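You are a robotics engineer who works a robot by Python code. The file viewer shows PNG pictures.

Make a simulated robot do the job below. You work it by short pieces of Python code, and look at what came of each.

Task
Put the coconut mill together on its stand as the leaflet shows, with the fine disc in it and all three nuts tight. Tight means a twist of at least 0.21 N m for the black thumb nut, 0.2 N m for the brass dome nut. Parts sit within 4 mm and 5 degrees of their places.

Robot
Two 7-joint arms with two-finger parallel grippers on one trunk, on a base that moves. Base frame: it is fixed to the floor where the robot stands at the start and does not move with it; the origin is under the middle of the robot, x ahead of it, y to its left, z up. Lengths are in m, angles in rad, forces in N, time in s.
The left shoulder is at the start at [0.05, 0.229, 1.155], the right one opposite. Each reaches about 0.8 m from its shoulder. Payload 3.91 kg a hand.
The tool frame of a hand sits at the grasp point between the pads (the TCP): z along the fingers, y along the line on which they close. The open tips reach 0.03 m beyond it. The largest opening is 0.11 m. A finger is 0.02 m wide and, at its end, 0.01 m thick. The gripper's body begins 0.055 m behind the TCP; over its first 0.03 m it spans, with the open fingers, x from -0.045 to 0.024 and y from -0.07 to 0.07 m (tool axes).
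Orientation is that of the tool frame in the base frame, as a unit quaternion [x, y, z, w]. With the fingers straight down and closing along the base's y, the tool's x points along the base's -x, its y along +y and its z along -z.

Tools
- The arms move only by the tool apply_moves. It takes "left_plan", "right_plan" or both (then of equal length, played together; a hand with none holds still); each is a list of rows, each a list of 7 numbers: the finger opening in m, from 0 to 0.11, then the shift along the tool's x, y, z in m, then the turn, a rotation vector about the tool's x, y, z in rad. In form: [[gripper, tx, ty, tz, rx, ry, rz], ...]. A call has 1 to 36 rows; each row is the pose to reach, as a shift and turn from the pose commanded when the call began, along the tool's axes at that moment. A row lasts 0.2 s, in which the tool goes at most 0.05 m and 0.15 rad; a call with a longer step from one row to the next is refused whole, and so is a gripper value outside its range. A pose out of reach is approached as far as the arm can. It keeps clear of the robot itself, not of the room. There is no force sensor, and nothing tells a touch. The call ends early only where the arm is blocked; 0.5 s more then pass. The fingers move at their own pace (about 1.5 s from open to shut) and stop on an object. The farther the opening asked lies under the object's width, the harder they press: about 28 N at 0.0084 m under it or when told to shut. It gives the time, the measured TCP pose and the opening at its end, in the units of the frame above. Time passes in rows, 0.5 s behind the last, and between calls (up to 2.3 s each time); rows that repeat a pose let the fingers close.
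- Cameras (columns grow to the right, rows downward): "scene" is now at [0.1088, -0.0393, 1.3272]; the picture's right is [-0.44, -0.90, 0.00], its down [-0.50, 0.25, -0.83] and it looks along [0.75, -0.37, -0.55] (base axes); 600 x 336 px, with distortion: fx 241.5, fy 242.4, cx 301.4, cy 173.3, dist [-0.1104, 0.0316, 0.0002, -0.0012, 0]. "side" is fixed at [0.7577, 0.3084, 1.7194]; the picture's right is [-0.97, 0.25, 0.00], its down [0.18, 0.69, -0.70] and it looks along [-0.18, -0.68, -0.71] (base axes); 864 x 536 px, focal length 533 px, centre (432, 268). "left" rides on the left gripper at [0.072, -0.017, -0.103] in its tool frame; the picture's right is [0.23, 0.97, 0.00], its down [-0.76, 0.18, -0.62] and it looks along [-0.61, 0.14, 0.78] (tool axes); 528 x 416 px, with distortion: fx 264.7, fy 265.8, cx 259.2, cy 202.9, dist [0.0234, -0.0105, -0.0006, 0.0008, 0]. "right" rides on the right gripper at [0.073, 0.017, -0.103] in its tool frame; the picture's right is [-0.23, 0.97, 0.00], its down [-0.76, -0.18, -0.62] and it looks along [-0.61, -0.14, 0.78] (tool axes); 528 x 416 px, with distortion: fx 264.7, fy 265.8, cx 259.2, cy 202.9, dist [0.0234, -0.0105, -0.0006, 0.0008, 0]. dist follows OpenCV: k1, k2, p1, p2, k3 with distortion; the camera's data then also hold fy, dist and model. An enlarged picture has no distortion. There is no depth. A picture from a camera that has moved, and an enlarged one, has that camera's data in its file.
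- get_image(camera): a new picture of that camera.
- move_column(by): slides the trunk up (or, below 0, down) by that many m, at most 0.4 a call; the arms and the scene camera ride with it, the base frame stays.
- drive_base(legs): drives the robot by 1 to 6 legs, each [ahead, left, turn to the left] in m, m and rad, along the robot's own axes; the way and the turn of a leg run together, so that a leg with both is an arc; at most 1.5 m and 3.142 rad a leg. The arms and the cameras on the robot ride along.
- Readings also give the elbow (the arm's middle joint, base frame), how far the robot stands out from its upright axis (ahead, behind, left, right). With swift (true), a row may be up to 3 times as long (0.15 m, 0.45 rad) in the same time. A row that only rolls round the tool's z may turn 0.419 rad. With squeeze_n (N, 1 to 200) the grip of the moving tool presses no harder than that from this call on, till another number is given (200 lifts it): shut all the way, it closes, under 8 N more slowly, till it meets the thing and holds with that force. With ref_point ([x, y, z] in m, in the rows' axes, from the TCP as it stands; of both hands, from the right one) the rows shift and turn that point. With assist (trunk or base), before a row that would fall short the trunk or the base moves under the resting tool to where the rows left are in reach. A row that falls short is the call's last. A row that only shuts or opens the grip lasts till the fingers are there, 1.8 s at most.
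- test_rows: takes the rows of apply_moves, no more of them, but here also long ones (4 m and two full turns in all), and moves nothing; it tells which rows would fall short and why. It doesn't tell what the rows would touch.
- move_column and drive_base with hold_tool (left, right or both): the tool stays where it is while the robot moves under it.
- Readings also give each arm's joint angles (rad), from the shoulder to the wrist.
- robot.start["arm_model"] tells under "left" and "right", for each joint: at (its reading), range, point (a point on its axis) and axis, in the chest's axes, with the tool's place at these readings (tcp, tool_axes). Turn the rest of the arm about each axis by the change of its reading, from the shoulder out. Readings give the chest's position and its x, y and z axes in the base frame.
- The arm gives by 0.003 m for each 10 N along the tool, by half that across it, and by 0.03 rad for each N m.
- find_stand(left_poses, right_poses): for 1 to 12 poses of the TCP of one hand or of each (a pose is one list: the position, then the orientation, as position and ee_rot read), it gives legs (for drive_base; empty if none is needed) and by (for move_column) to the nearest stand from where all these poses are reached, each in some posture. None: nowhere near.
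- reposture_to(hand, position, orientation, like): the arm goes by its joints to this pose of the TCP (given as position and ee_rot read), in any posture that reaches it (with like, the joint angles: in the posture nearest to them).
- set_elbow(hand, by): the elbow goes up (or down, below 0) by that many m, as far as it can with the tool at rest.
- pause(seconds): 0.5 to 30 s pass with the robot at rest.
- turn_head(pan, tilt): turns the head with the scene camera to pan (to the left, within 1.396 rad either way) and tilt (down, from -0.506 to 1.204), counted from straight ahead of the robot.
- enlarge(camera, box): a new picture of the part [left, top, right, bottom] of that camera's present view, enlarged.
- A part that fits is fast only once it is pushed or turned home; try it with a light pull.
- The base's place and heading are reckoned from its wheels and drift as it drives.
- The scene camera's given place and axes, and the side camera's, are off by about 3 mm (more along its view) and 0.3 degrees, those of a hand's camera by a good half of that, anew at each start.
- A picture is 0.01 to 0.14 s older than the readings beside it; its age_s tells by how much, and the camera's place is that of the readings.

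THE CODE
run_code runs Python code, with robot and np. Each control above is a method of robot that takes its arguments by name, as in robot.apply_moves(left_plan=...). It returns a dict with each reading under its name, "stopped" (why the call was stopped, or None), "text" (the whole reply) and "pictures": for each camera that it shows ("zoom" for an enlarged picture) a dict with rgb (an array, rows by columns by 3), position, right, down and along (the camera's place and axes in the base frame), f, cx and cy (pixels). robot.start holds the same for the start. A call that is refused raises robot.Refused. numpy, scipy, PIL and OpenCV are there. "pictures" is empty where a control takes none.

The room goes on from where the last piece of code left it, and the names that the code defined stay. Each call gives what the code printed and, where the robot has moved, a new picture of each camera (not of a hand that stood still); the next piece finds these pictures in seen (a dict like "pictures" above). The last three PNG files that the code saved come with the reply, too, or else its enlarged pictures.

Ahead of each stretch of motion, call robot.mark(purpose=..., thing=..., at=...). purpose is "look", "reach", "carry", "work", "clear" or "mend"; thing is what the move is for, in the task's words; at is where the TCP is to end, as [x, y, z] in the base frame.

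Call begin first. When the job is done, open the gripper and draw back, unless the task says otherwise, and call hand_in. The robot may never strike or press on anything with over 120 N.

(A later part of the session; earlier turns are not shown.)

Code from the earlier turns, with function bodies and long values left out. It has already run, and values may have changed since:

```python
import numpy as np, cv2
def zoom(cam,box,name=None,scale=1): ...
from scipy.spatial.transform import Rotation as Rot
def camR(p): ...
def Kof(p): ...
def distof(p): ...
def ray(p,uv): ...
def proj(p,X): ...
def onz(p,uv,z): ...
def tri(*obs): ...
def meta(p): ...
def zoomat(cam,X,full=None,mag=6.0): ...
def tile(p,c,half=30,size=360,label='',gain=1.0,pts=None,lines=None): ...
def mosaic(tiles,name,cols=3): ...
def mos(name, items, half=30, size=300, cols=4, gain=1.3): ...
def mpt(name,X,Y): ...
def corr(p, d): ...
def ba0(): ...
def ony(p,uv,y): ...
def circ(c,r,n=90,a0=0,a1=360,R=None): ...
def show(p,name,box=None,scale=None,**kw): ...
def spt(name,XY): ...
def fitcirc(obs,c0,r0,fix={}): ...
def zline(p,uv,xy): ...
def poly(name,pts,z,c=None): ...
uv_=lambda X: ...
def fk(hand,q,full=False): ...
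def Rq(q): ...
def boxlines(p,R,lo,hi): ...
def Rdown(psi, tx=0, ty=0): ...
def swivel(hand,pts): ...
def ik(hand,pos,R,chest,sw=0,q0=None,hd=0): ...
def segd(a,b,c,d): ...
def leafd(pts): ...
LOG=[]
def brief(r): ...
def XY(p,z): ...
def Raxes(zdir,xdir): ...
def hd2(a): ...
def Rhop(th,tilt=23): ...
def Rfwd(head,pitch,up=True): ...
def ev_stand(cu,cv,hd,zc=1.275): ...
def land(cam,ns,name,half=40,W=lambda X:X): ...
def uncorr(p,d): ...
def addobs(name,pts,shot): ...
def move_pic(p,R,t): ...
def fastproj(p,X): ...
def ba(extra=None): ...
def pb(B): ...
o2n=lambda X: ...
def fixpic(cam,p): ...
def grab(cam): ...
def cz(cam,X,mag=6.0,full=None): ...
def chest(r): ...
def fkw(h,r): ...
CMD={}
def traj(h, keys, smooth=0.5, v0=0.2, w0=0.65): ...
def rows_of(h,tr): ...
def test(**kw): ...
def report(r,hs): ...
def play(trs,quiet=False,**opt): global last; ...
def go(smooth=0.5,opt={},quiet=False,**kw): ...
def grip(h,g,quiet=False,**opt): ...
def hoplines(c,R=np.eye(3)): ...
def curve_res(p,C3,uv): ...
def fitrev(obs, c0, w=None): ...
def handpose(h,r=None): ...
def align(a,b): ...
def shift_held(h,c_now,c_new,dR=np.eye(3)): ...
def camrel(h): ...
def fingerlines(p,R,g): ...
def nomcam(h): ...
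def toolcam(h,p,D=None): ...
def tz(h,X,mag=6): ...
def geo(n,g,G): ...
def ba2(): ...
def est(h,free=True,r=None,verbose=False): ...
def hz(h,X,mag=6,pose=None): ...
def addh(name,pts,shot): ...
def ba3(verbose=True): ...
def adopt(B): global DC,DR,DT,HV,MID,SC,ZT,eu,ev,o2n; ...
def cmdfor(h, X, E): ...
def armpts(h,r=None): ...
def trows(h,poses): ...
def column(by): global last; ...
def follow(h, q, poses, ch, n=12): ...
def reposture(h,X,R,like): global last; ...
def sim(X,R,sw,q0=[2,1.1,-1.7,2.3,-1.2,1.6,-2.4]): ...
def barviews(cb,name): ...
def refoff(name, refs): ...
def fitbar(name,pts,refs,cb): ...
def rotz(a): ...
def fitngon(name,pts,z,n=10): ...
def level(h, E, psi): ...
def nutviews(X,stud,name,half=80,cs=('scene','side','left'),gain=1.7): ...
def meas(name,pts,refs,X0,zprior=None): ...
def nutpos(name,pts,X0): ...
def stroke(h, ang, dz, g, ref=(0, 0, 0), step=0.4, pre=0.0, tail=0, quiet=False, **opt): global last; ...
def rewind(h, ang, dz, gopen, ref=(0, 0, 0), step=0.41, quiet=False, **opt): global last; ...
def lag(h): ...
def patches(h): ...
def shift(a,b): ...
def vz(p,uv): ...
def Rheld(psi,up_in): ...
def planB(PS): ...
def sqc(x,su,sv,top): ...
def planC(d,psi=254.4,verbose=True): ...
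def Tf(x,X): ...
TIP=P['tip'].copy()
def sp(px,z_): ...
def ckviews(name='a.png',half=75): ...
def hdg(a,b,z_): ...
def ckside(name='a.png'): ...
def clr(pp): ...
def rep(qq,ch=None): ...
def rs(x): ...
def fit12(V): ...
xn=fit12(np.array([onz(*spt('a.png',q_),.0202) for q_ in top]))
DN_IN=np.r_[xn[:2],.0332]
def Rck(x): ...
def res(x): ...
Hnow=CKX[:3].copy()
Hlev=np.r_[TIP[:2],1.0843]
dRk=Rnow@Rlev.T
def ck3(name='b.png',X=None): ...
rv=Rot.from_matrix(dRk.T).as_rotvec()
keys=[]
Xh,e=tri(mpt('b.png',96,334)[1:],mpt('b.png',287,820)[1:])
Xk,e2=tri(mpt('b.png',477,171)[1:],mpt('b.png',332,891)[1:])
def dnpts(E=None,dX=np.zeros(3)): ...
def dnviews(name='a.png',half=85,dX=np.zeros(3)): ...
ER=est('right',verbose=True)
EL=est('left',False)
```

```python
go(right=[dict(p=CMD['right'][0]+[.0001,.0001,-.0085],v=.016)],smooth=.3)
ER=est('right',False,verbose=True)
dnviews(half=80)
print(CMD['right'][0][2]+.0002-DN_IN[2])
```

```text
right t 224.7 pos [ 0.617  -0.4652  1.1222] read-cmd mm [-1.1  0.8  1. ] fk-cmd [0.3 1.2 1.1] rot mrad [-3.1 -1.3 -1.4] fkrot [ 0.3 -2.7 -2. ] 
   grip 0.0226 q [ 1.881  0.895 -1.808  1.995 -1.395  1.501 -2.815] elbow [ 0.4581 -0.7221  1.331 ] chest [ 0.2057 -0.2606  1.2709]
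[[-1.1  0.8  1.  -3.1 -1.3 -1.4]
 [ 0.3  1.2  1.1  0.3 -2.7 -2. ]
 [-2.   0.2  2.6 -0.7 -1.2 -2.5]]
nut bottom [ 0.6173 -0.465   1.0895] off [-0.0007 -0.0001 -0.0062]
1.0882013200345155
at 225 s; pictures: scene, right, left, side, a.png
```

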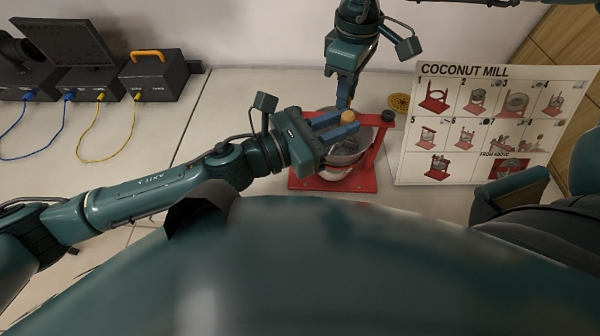

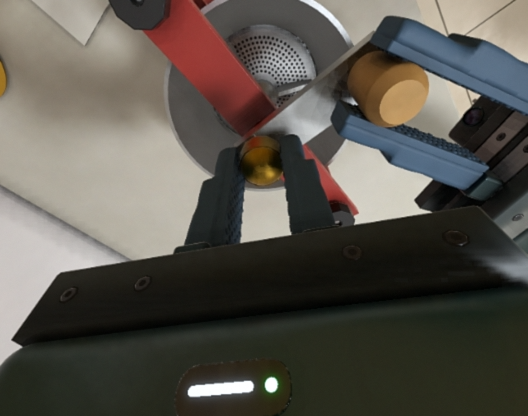

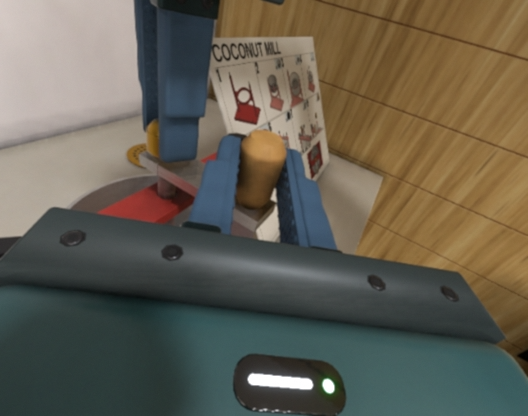

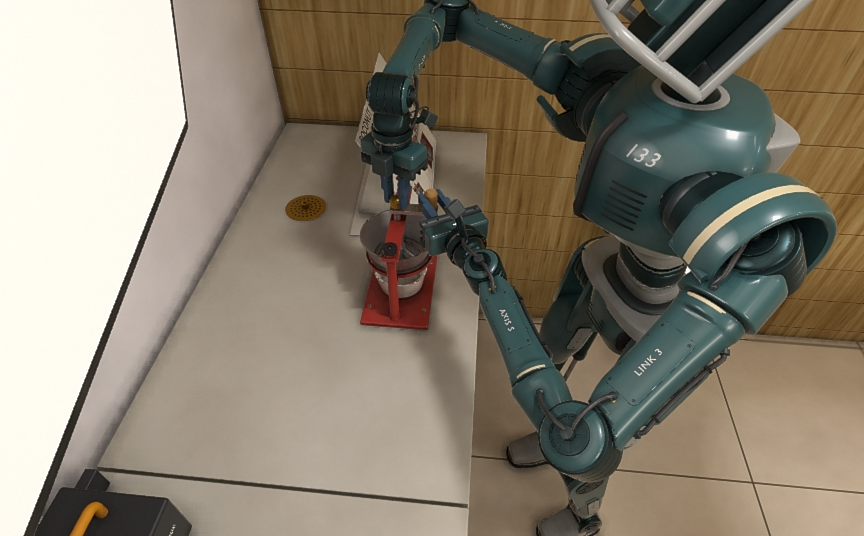

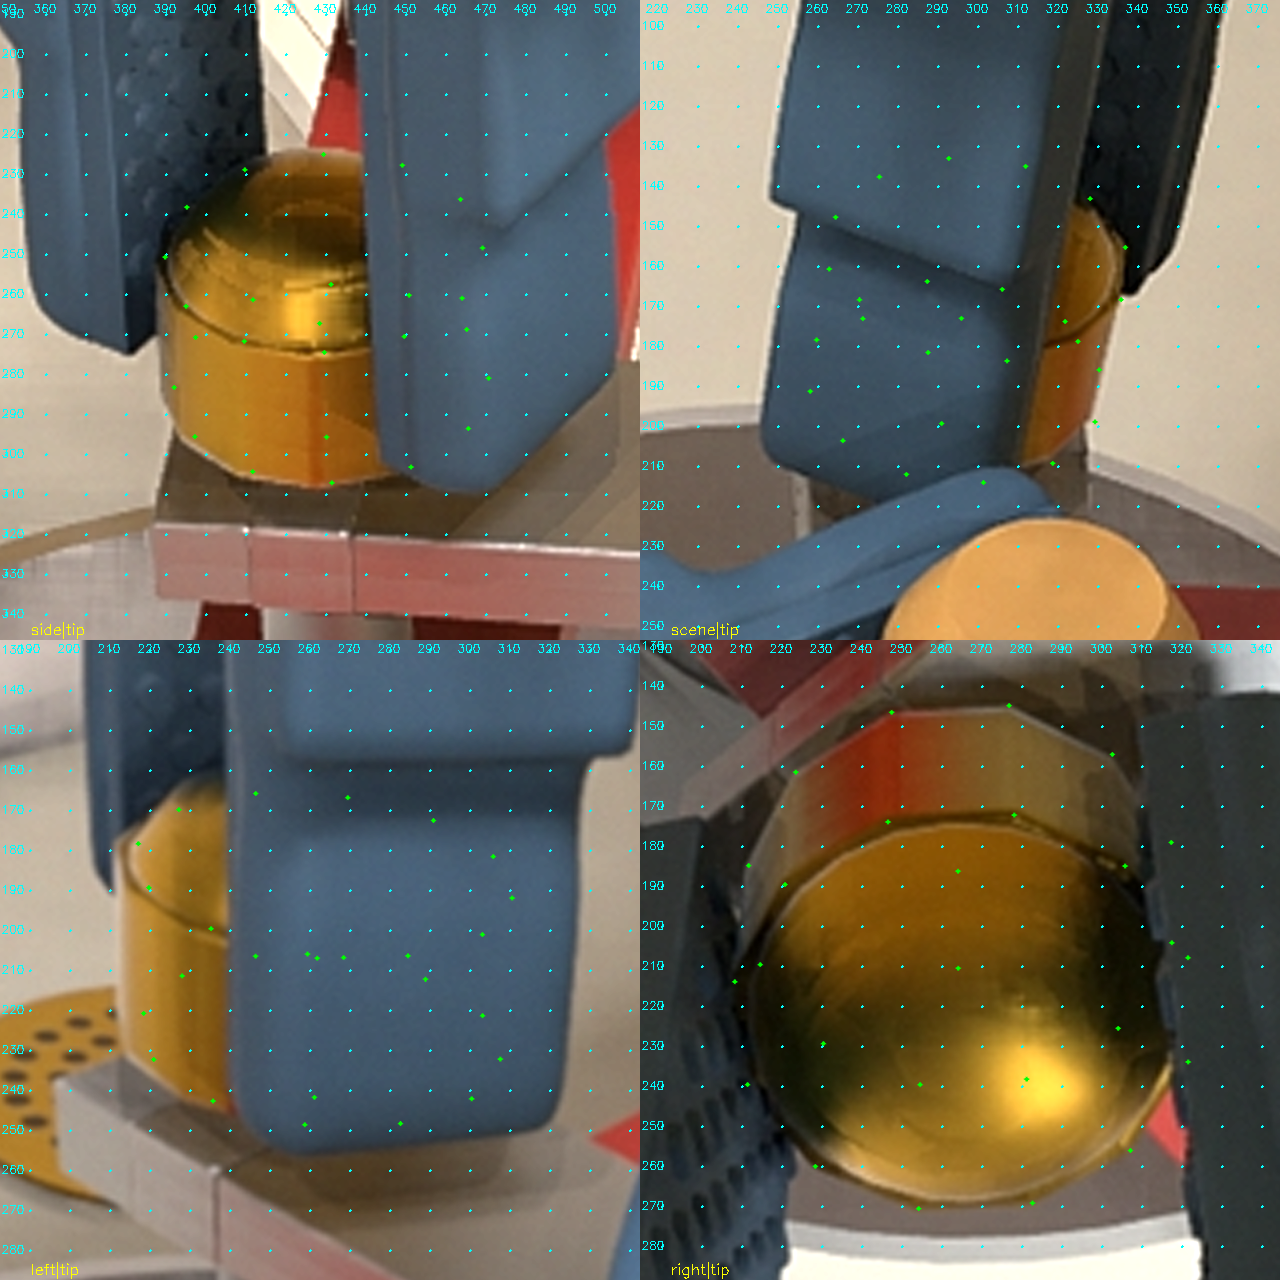

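```python
t=robot.test_rows(right_plan=[[0.,0,0,.0009*f,0,0,np.radians(324)*f] for f in np.arange(1,16)/15])['text'];print(t)
if 'every row is in reach' in t:
    robot.mark(purpose='work',thing='brass dome nut',at=[0.618,-0.4659,1.1165])
    stroke('right',np.radians(324),.0009,0.0)
    lag('right');ER=est('right',False,verbose=True);EL=est('left',False,verbose=True)
    dnviews(half=80)
```

```text
every row is in reach
right t 228.3 pos [ 0.6183 -0.4657  1.1201] read-cmd mm [ 0.2  0.3 -0.2] fk-cmd [ 0.2  0.5 -0.2] rot mrad [ 3.2 -1.  -0.6] fkrot [ 3.  -0.1 -0.5] 
   grip 0.0221 q [ 2.185  0.803 -2.197  1.995 -1.244  1.272  2.777] elbow [ 0.4489 -0.7009  1.395 ] chest [ 0.2057 -0.2606  1.2713]
lag mrad [-0.6 -0.5  1.2] mean 0.0
[[ 0.2  0.3 -0.2  3.2 -1.  -0.6]
 [ 0.2  0.5 -0.2  3.  -0.1 -0.5]
 [-0.9 -0.   0.4  4.4  0.   1.2]]
[[ 1.4  0.3  0.7 -3.8 -2.3 -4.3]
 [ 2.2  1.6  0.6 -2.6 -0.1 -1.6]
 [ 1.9  0.8 -1.  -0.8 -3.1 -4.8]]
nut bottom [ 0.6178 -0.4653  1.0871] off [-0.0002 -0.0004 -0.0086]
at 228 s; pictures: scene, right, left, side, a.png
```

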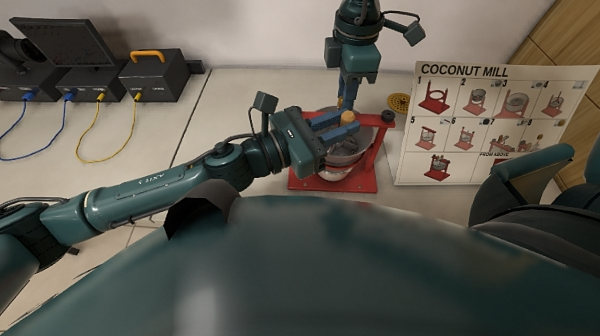

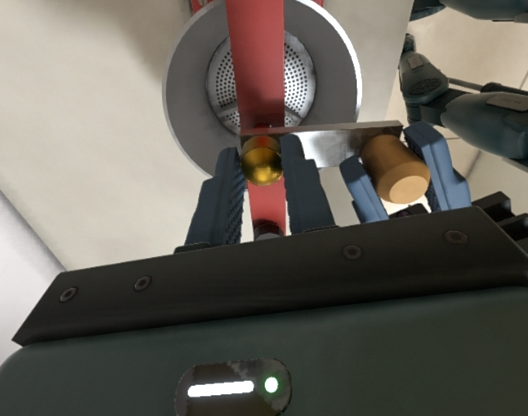

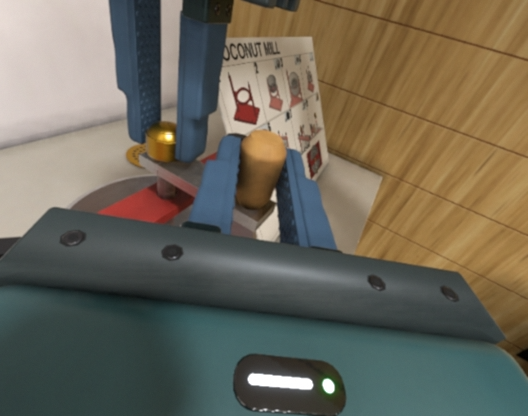

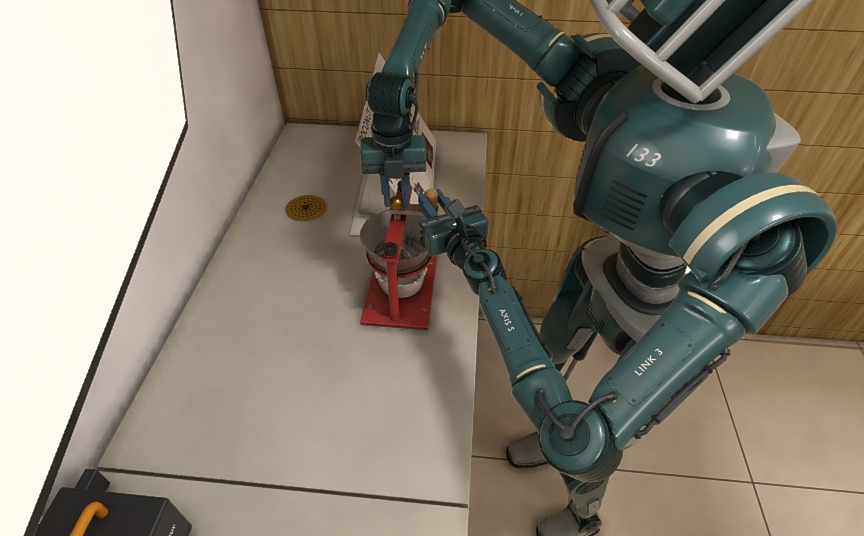

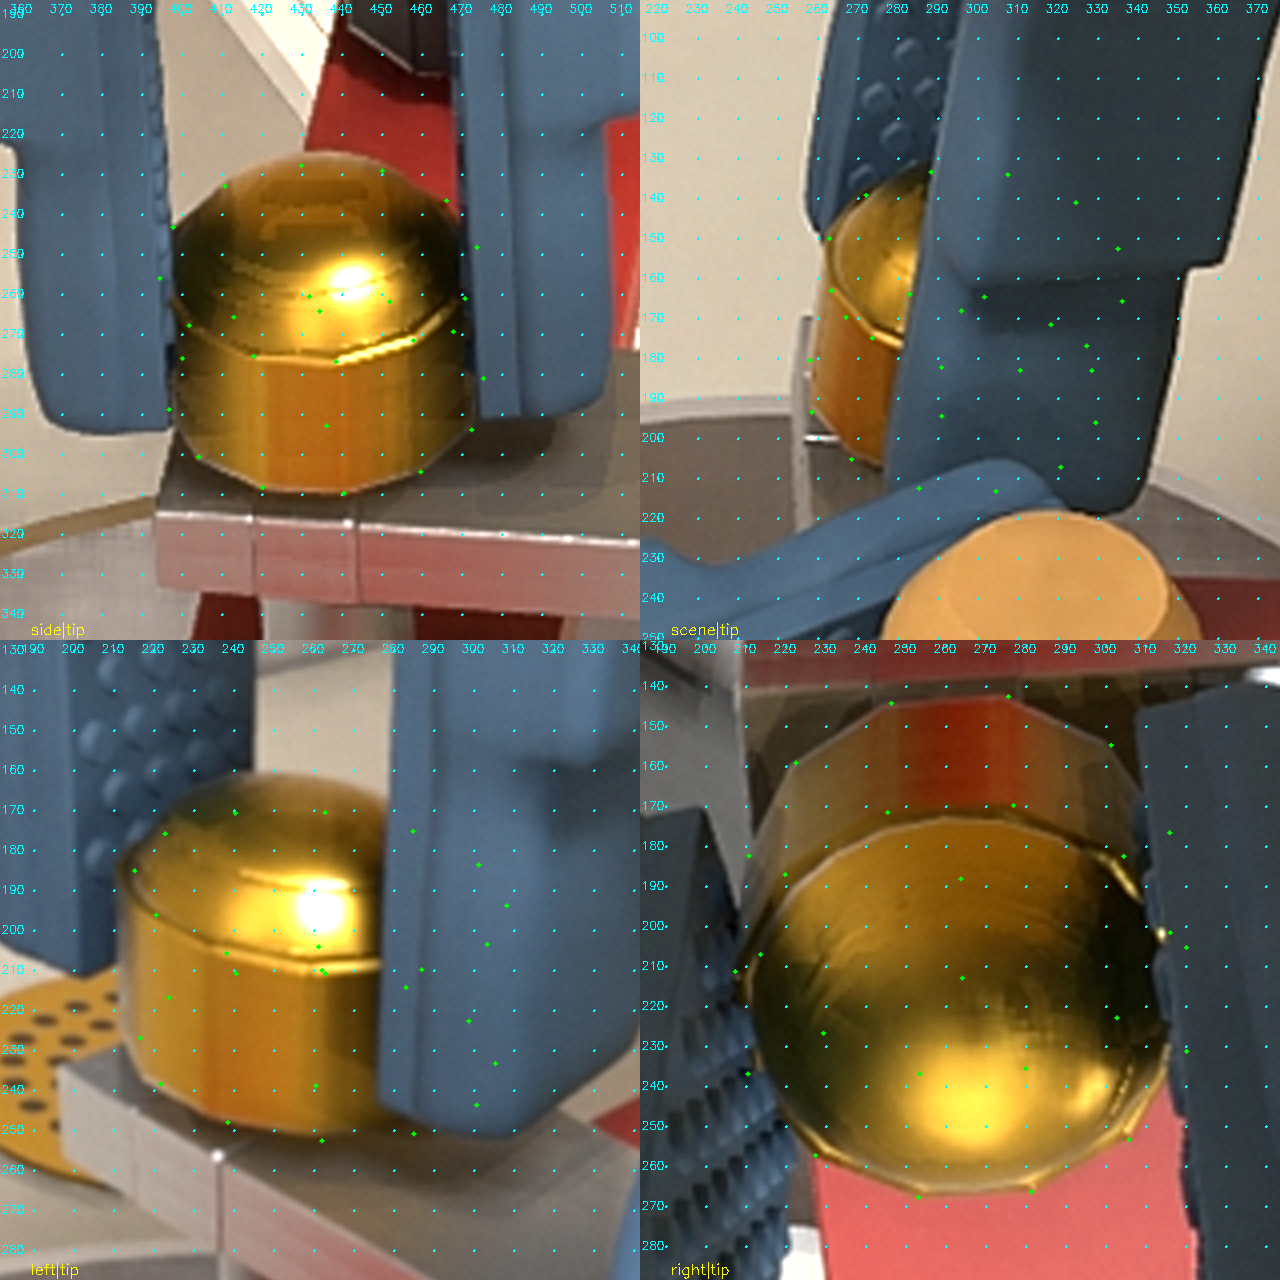

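```python
def dnh(name='a.png'):
    Q=XY(TIP,1.09);z=cz('side',Q);z2=hz('left',Q,3,EL)
    mos(name,[('side',z,proj(z,Q),[]),('left',z2,proj(z2,Q),[])],half=75,size=600,cols=2,gain=1.4)
dnh('b.png')
for i in range(2):
    rewind('right',np.radians(324),0.,.033,quiet=True)
    stroke('right',np.radians(324),.0009,0.0)
    lag('right')
EL=est('left',False,verbose=True)
dnh()
```

```text
right t 236.7 pos [ 0.6165 -0.4666  1.1195] read-cmd mm [-1.6 -0.6  0.1] fk-cmd [-1.1 -1.3  1. ] rot mrad [ 2.2  3.4 -0.6] fkrot [ 1.  -0.2 -1.3] 
   grip 0.0223 q [ 2.182  0.805 -2.192  1.993 -1.246  1.278  2.777] elbow [ 0.4489 -0.6977  1.3903] chest [ 0.204  -0.2617  1.271 ]
lag mrad [-0.6 -1.3 -0. ] mean -0.6
right t 244.6 pos [ 0.6185 -0.4667  1.1185] read-cmd mm [ 0.4 -0.7 -0. ] fk-cmd [ 0.1 -1.8 -0. ] rot mrad [-0.9  0.8  2.2] fkrot [-2.2  1.8  1.3] 
   grip 0.0226 q [ 2.168  0.808 -2.178  1.993 -1.255  1.288  2.78 ] elbow [ 0.4503 -0.7025  1.3904] chest [ 0.2055 -0.2623  1.2703]
lag mrad [2.2 1.3 2. ] mean 1.8
[[ 1.4  0.3  0.7 -2.7 -3.2 -1.4]
 [ 1.9 -0.   0.3 -2.5 -1.1 -0.5]
 [ 1.9  0.8 -0.9 -0.7 -4.  -3.2]]
at 245 s; pictures: scene, left, side, b.png, a.png
```

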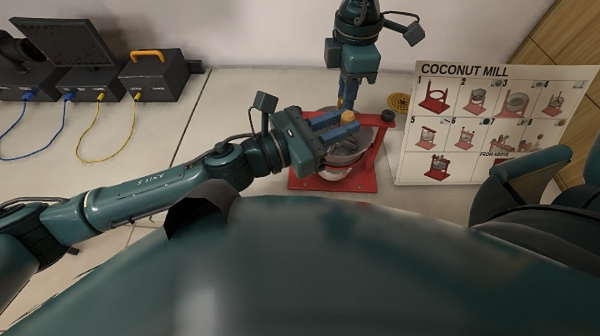

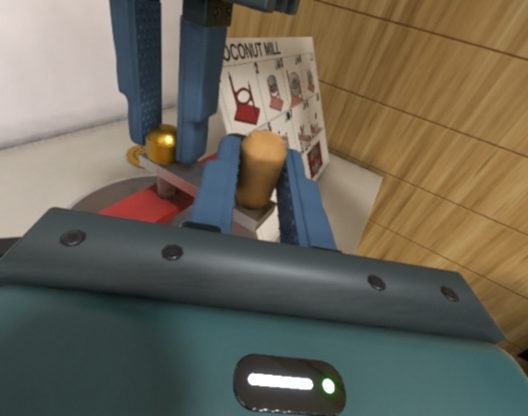

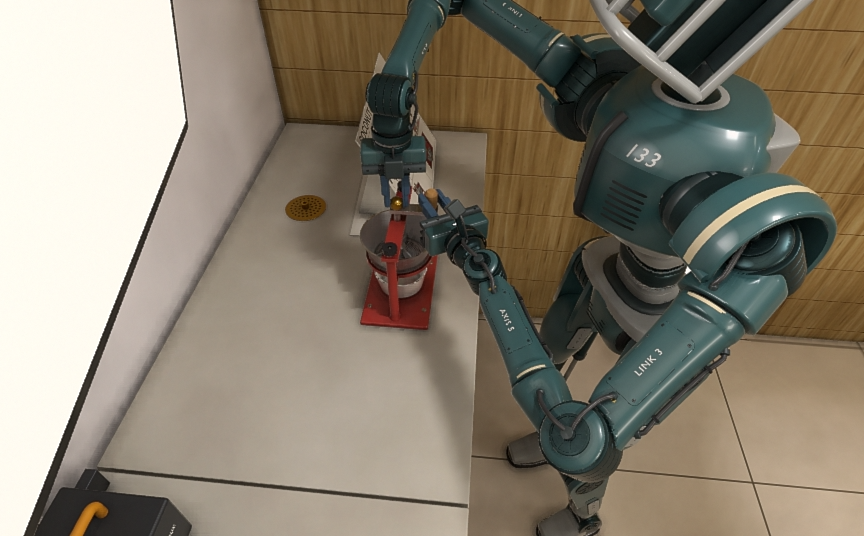

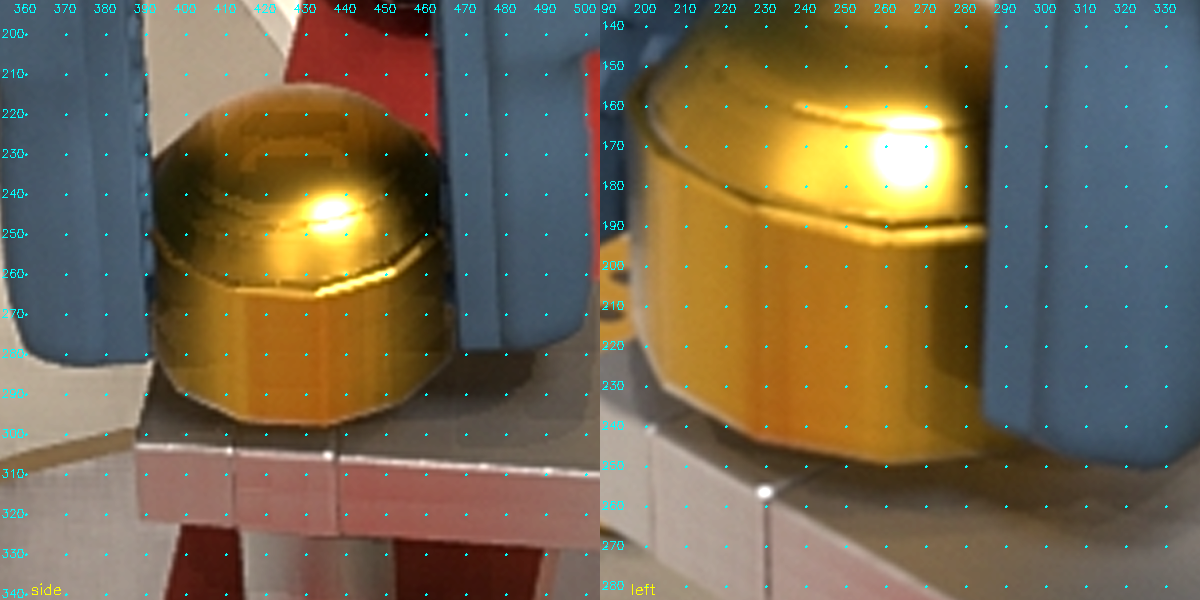

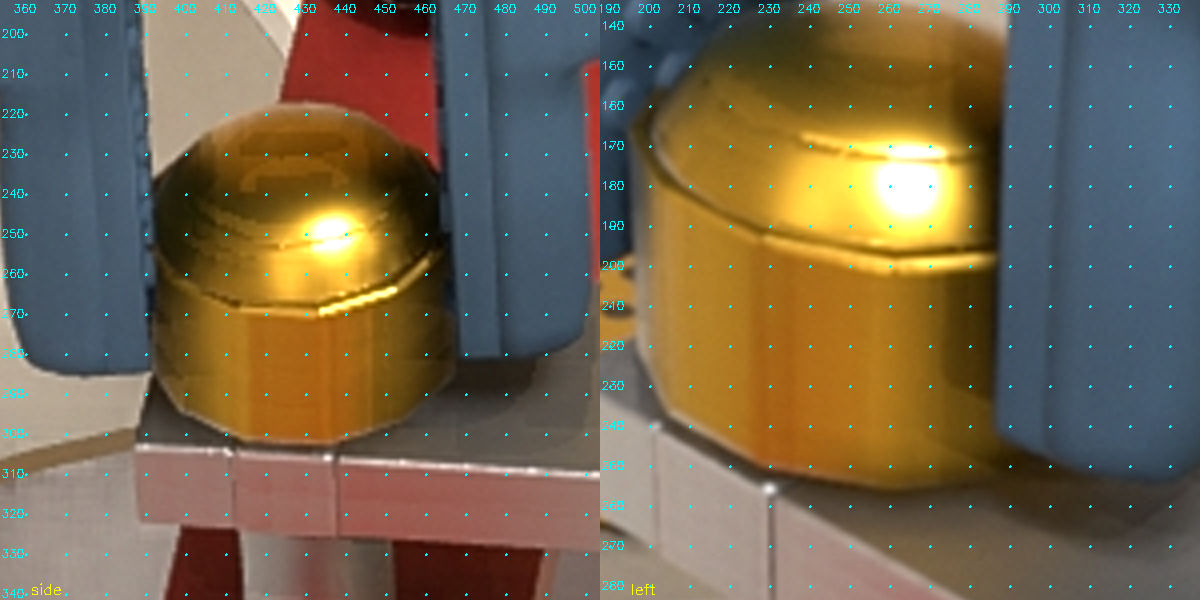

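```python
rewind('right',np.radians(324),0.0003,.033,quiet=True)
stroke('right',np.radians(324),.0009,0.0)
lag('right')
EL=est('left',False,verbose=True)
dnh();print(CMD['right'][0])
```

```text
right t 252.6 pos [ 0.618  -0.4665  1.1179] read-cmd mm [-0.1 -0.5  0.6] fk-cmd [ 0.5 -1.6 -0.4] rot mrad [ 3.5  1.8 -2.1] fkrot [ 3.1  2.5 -0.5] 
   grip 0.0226 q [ 2.157  0.812 -2.173  1.991 -1.26   1.285  2.78 ] elbow [ 0.4496 -0.7019  1.3884] chest [ 0.2052 -0.2622  1.271 ]
lag mrad [-2.1 -0.5 -0.6] mean -1.1
[[ 1.5  0.4  0.7 -2.7 -3.2 -1.4]
 [ 2.2  0.1 -0.6 -1.  -4.3  0.3]
 [ 1.9  0.8 -0.9 -0.9 -4.6 -3.3]]
[ 0.6181 -0.466   1.1173]
at 253 s; pictures: scene, left, side, a.png
```

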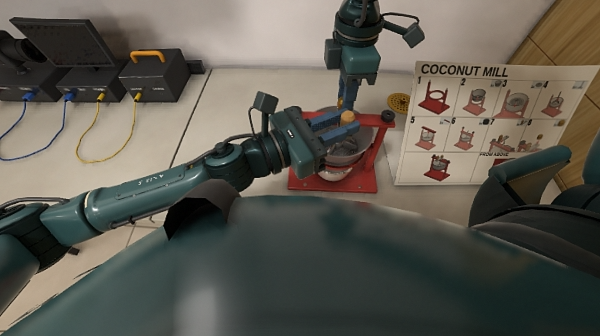

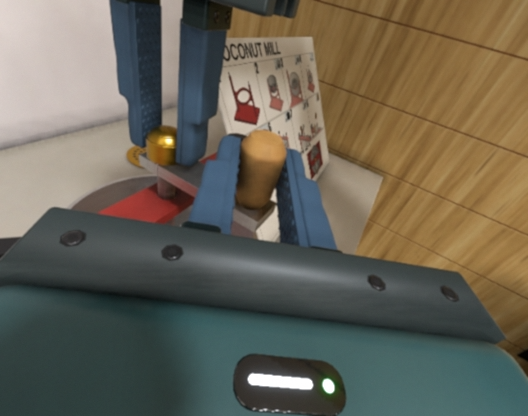

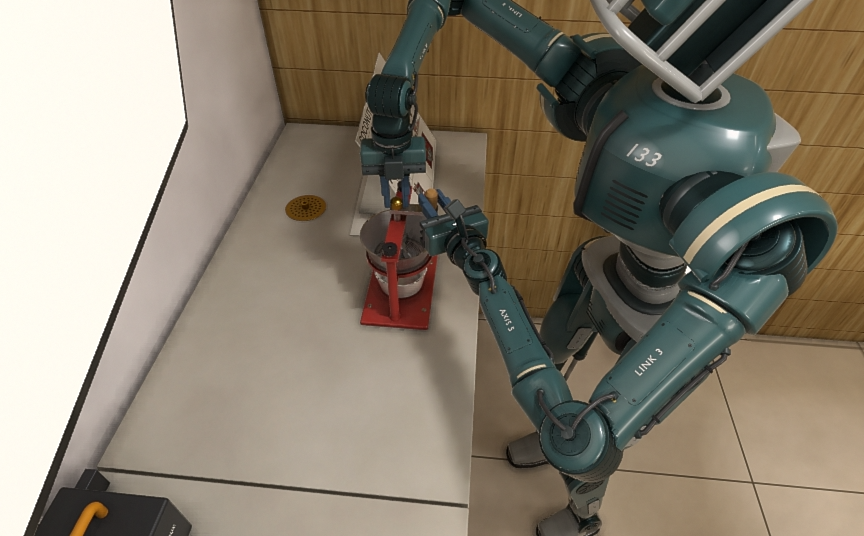

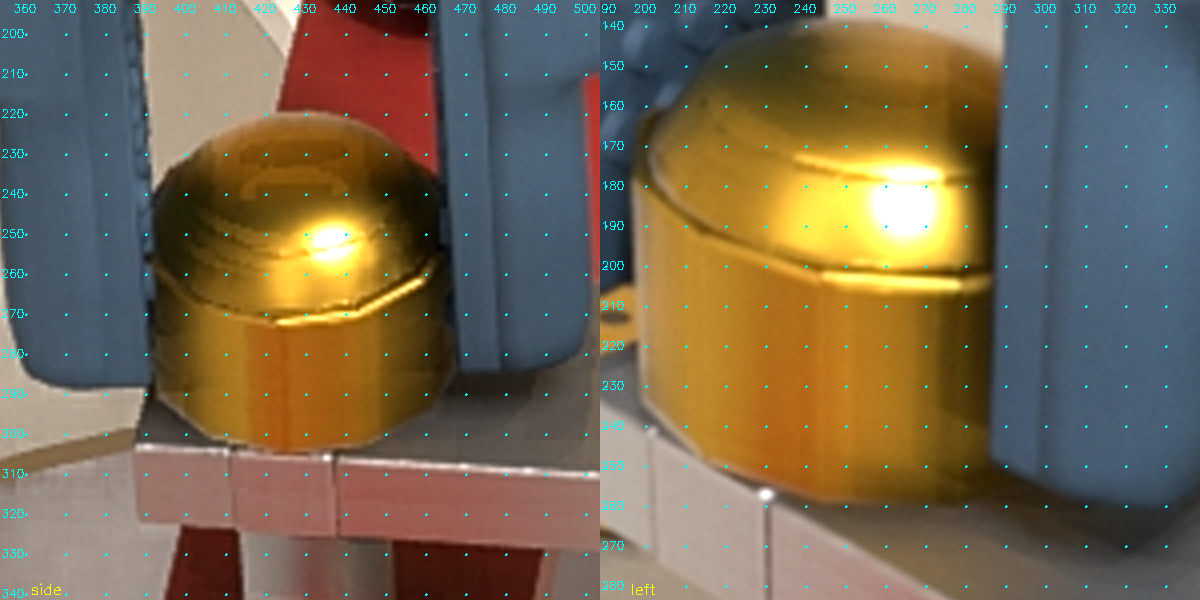

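```python
rewind('right',np.radians(324),0.,.033,quiet=True)
l_free=lag('right')
stroke('right',np.radians(200),.0004,0.0,step=.33)
lag('right')
EL=est('left',False,verbose=True);ER=est('right',False)
dnh()
zt0=tz('right',[0,0,.02],4);show(zt0,'b.png',gain=1.3)
```

```text
lag mrad [-1.4 -1.9 -1.9] mean -1.7
right t 259.8 pos [ 0.6181 -0.4651  1.1163] read-cmd mm [ 0.   0.9 -0.6] fk-cmd [1.3 2.6 1.2] rot mrad [6.7 1.8 3.2] fkrot [5.3 1.8 4.7] 
   grip 0.0222 q [ 2.03   0.86  -2.002  1.99  -1.325  1.388  0.641] elbow [ 0.4558 -0.7118  1.3585] chest [ 0.2059 -0.2594  1.2695]
lag mrad [3.2 4.7 4.5] mean 4.1
[[ 1.5  0.   0.7 -2.4 -7.2 -5.3]
 [ 1.3  1.9  0.5 -0.9 -5.1 -6.7]
 [ 1.9  0.4 -0.9  0.4 -8.2 -7.8]]
at 260 s; pictures: scene, right, left, side, a.png, b.png
```

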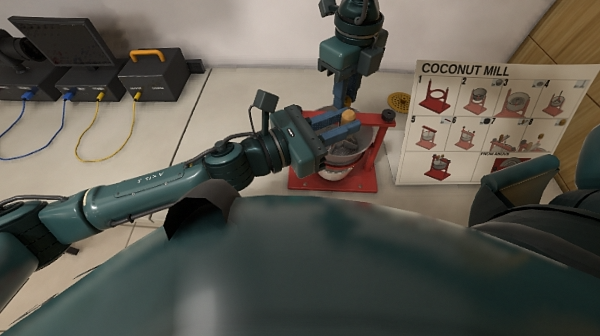

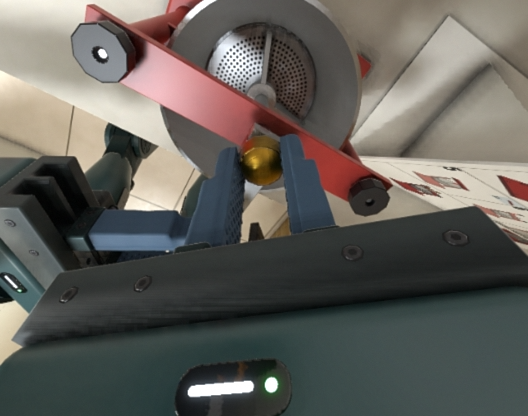

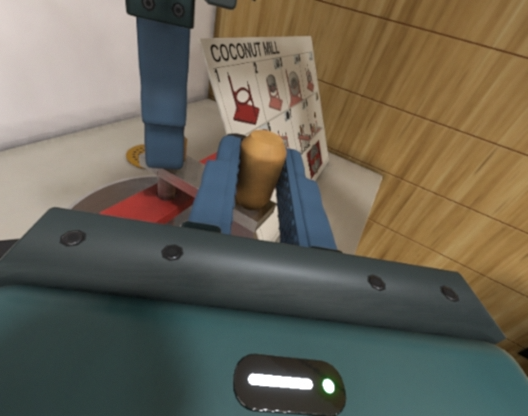

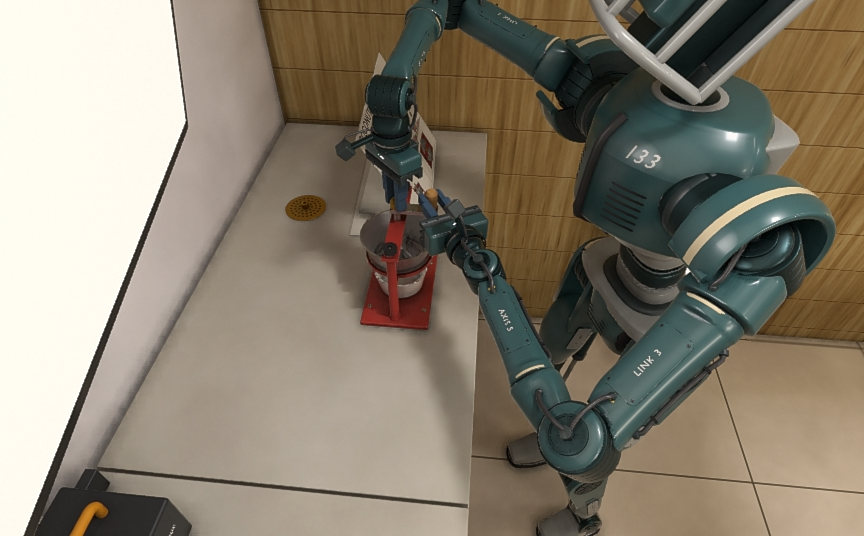

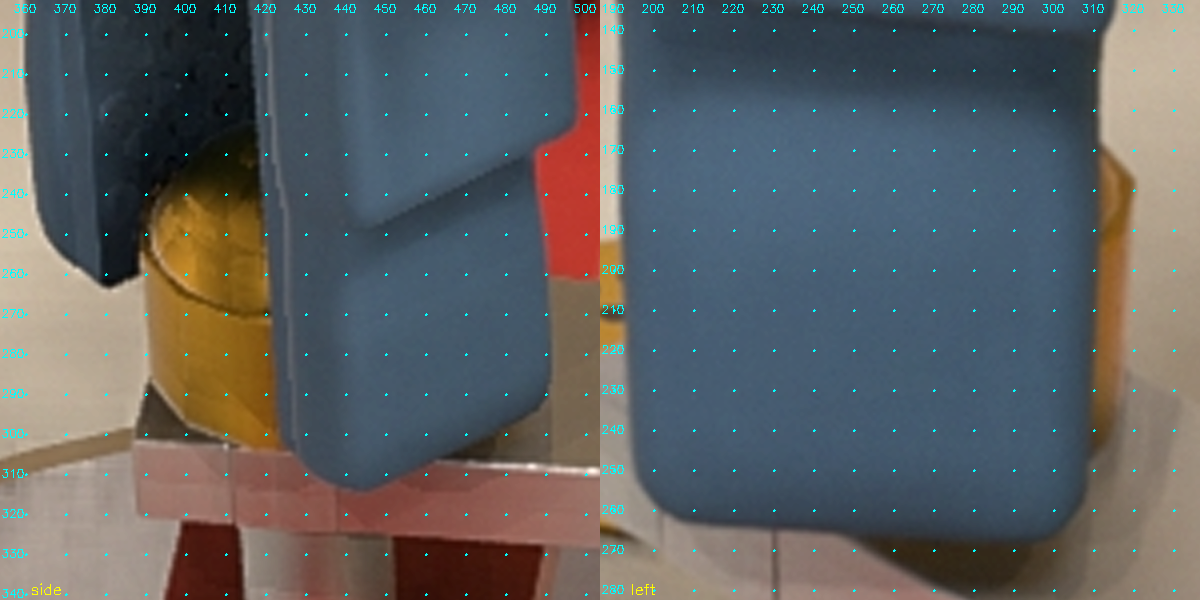

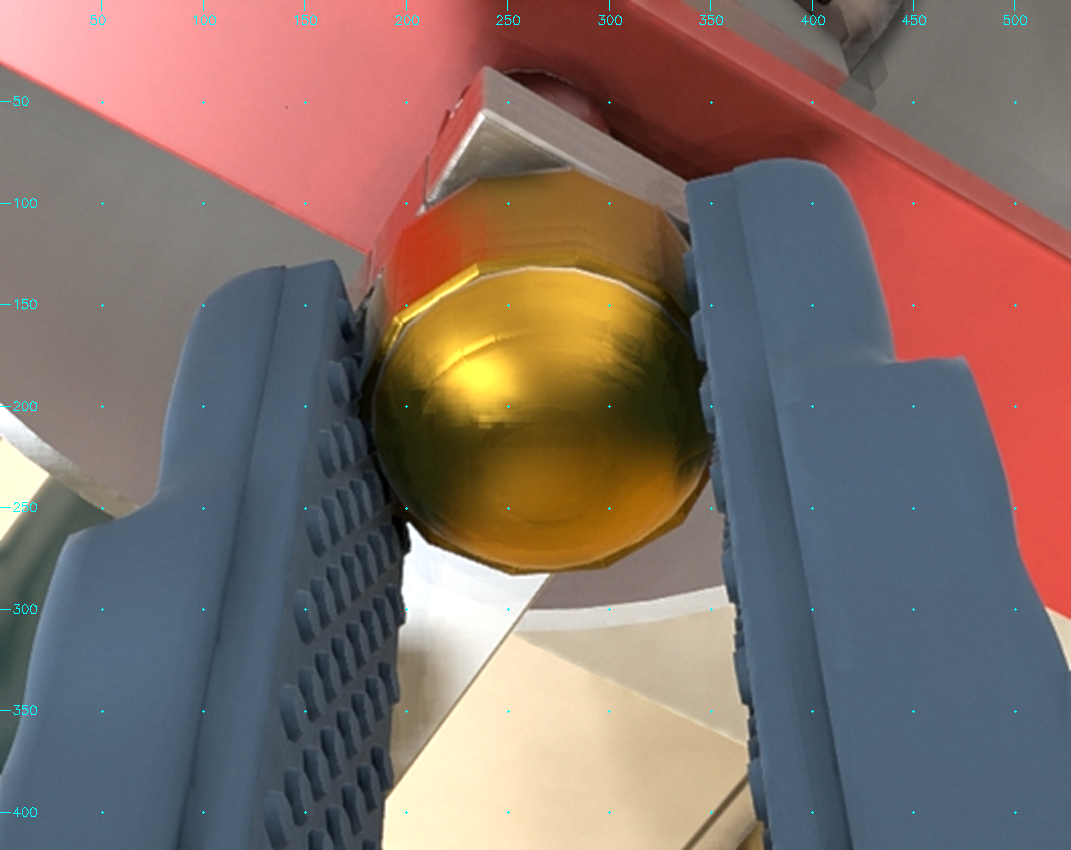

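```python
def dnang(name,top,E,z_=1.0973):
    V=[]
    for q_ in top:
        p,uv=spt(name,q_);V.append(onz(move_pic(p,E[1],E[0]),uv,z_))
    return fit12(np.array(V))
dnang('b.png',[(476,264),(578,255),(396,318),(362,400),(428,543),(514,574),(607,568),(684,524),(664,290)],ER)
stroke('right',np.radians(105),.0001,0.0,step=.25)
lag('right')
EL=est('left',False,verbose=True);ER=est('right',False)
dnh()
zt0=tz('right',[0,0,.02],4);show(zt0,'b.png',gain=1.3)
```

```text
[ 0.618  -0.4647  0.0124] vertex 1.0 res 0.3
right t 261.9 pos [ 0.6185 -0.4659  1.1173] read-cmd mm [0.4 0.1 0.5] fk-cmd [0.2 0.6 0.9] rot mrad [-2.4 -1.4 -2.3] fkrot [-1.3 -1.8 -3.1] 
   grip 0.023 q [ 2.14   0.819 -2.147  1.995 -1.276  1.302  2.463] elbow [ 0.4511 -0.7026  1.384 ] chest [ 0.2052 -0.2604  1.2712]
lag mrad [-2.3 -3.1 -1.8] mean -2.4
[[ 1.6  0.4  0.7 -2.7 -3.2 -1.4]
 [ 2.   1.9  1.8 -3.8 -6.7  0.8]
 [ 2.5  0.7 -0.8 -2.7 -5.8  1.2]]
at 262 s; pictures: scene, right, left, side, a.png, b.png
```

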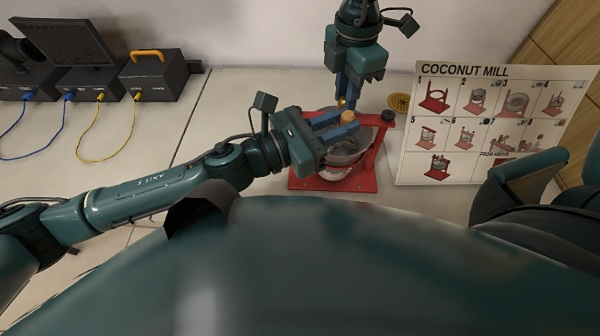

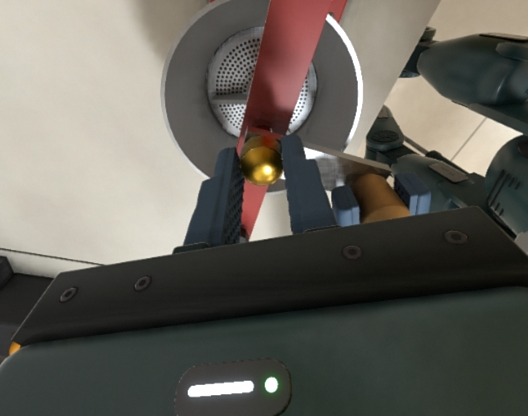

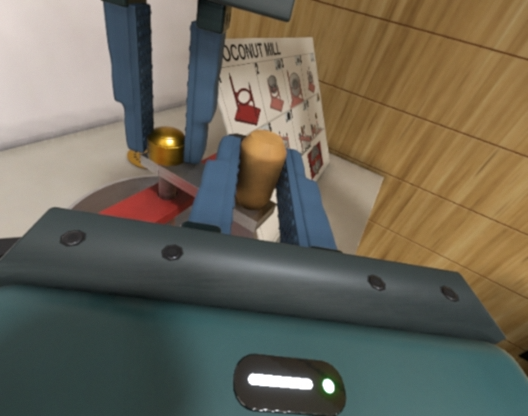

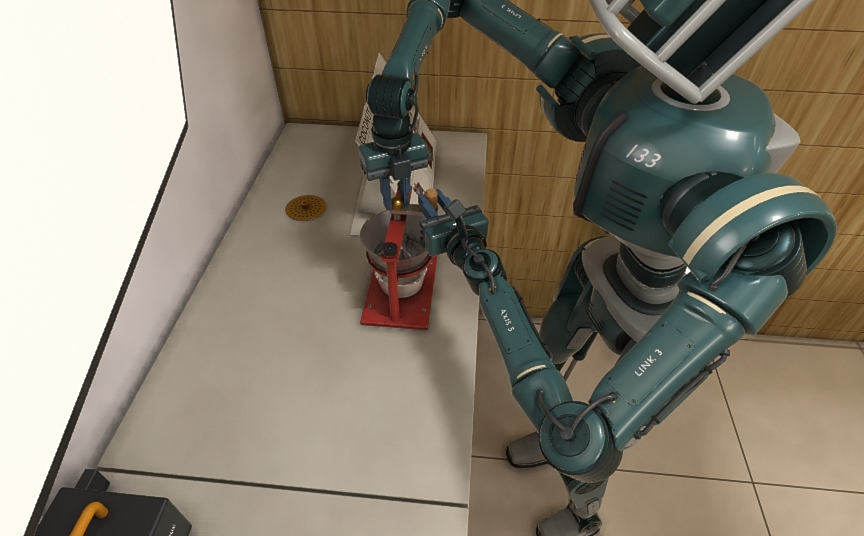

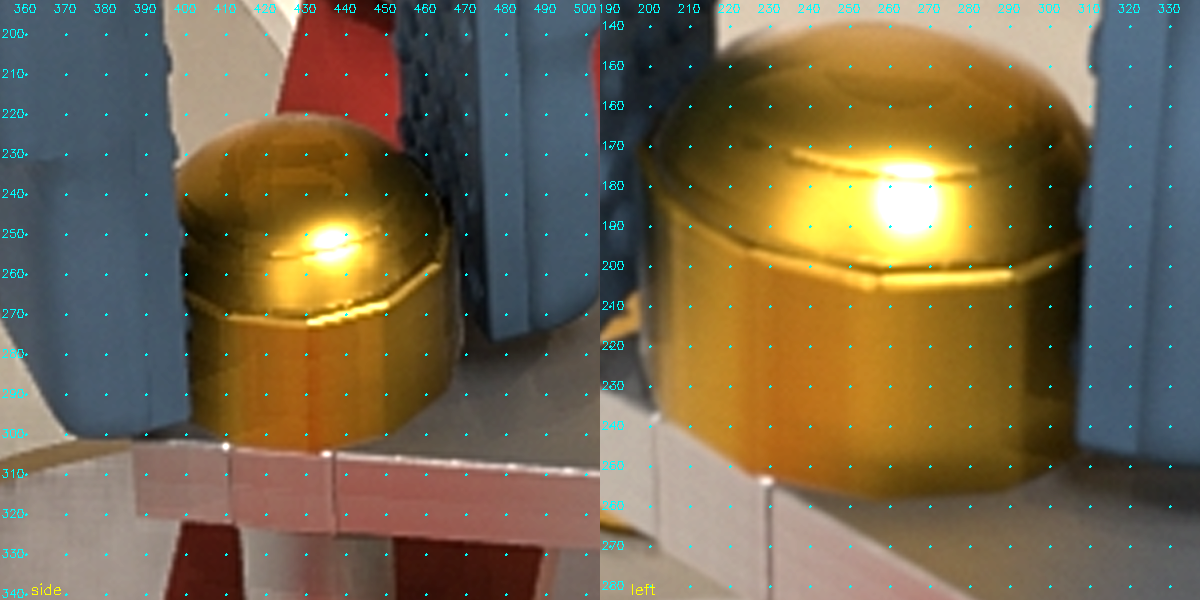

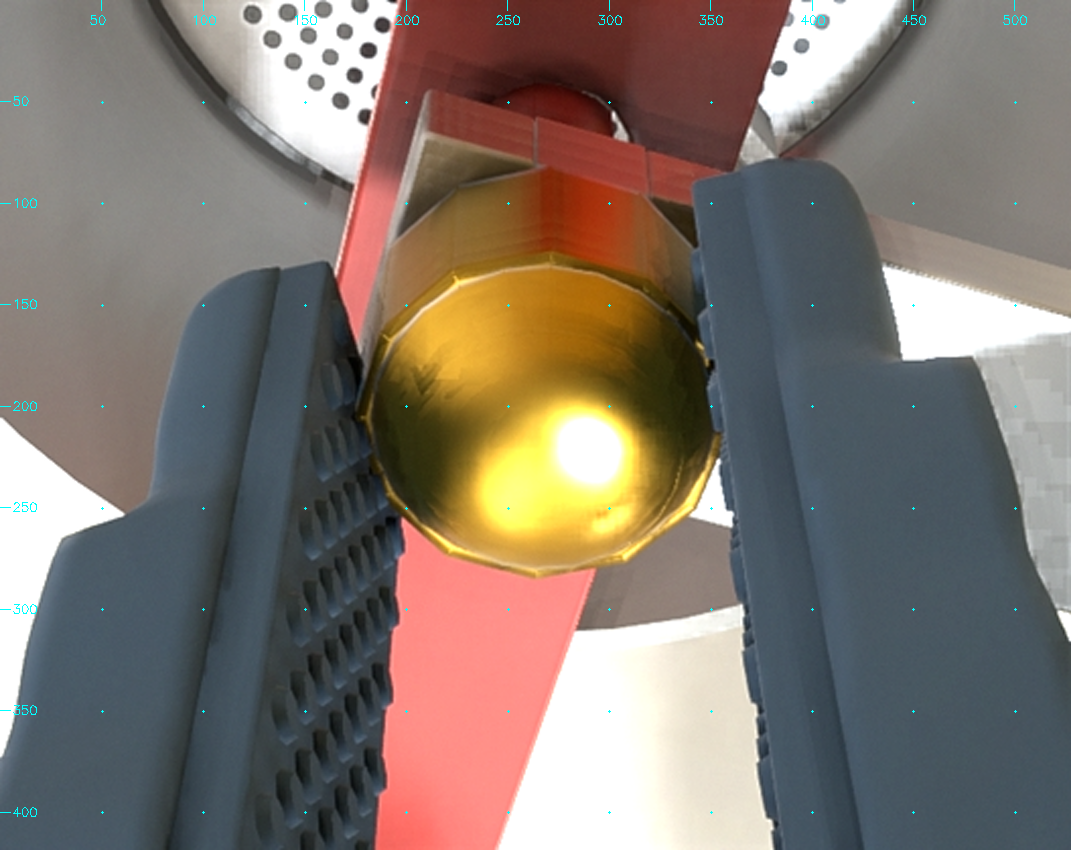

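```python
dnang('b.png',[(553,251),(455,273),(382,338),(357,418),(387,496),(446,552),(538,578),(628,561),(698,512),(644,280)],ER)
print(np.degrees(np.arctan2(ER[1][1,0],ER[1][0,0]))%360)
for r in LOG[-8:]: print(r['time_s'],r['right_gripper_width'],r['right_joint angles'][6],r['left_position'],r['left_ee_rot'])
```

```text
[ 0.6183 -0.4654  0.0124] vertex 22.7 res 0.35
277.86023491716304
236.7 0.0223 2.777 [0.5538, -0.4243, 1.1077] [0.54, -0.455, 0.543, 0.455]
241.0 0.0235 -2.824 [0.5539, -0.4244, 1.1079] [0.54, -0.455, 0.542, 0.455]
244.6 0.0226 2.78 [0.5538, -0.4243, 1.1078] [0.54, -0.455, 0.543, 0.455]
249.0 0.0235 -2.824 [0.5539, -0.4244, 1.1079] [0.54, -0.455, 0.543, 0.455]
252.6 0.0226 2.78 [0.5539, -0.4242, 1.1078] [0.54, -0.455, 0.543, 0.455]
257.0 0.0231 -2.817 [0.5539, -0.4244, 1.1079] [0.54, -0.455, 0.543, 0.455]
259.8 0.0222 0.641 [0.5539, -0.4246, 1.1078] [0.538, -0.457, 0.543, 0.455]
261.9 0.023 2.463 [0.554, -0.4242, 1.1078] [0.54, -0.455, 0.543, 0.455]
at 262 s; pictures: none, as the robot has not moved
```

```python
print(any('squeeze' in r['text'] for r in LOG))
l_a=lag('right')
stroke('right',np.radians(25),0.,0.0,step=.11)
l_b=lag('right');print('lag rise',l_b-l_a,'-> N m',(l_b-l_a)/30)
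EL=est('left',False,verbose=True);ER=est('right',False)
dnh()
zt0=tz('right',[0,0,.02],4);show(zt0,'b.png',gain=1.3)
```

```text
False
lag mrad [-2.3 -3.1 -1.8] mean -2.4
right t 263.2 pos [ 0.6183 -0.4659  1.1172] read-cmd mm [0.2 0.1 0.4] fk-cmd [0.2 0.6 1.1] rot mrad [-0.8  1.1  5.7] fkrot [-2.3  0.   7.4] 
   grip 0.0238 q [ 2.157  0.81  -2.169  1.993 -1.264  1.29   2.883] elbow [ 0.4527 -0.6998  1.3886] chest [ 0.2051 -0.2603  1.2712]
lag mrad [5.7 7.4 7.9] mean 7.0
lag rise 9.426513007155853 -> N m 0.31421710023852845
[[ 1.9  0.6  0.8 -2.7 -3.2 -1.4]
 [ 1.7  1.9  1.6 -3.3 -3.3 -3.5]
 [ 3.6  1.  -0.6 -2.1 -6.  -4.6]]
at 263 s; pictures: scene, right, side, a.png, b.png
```

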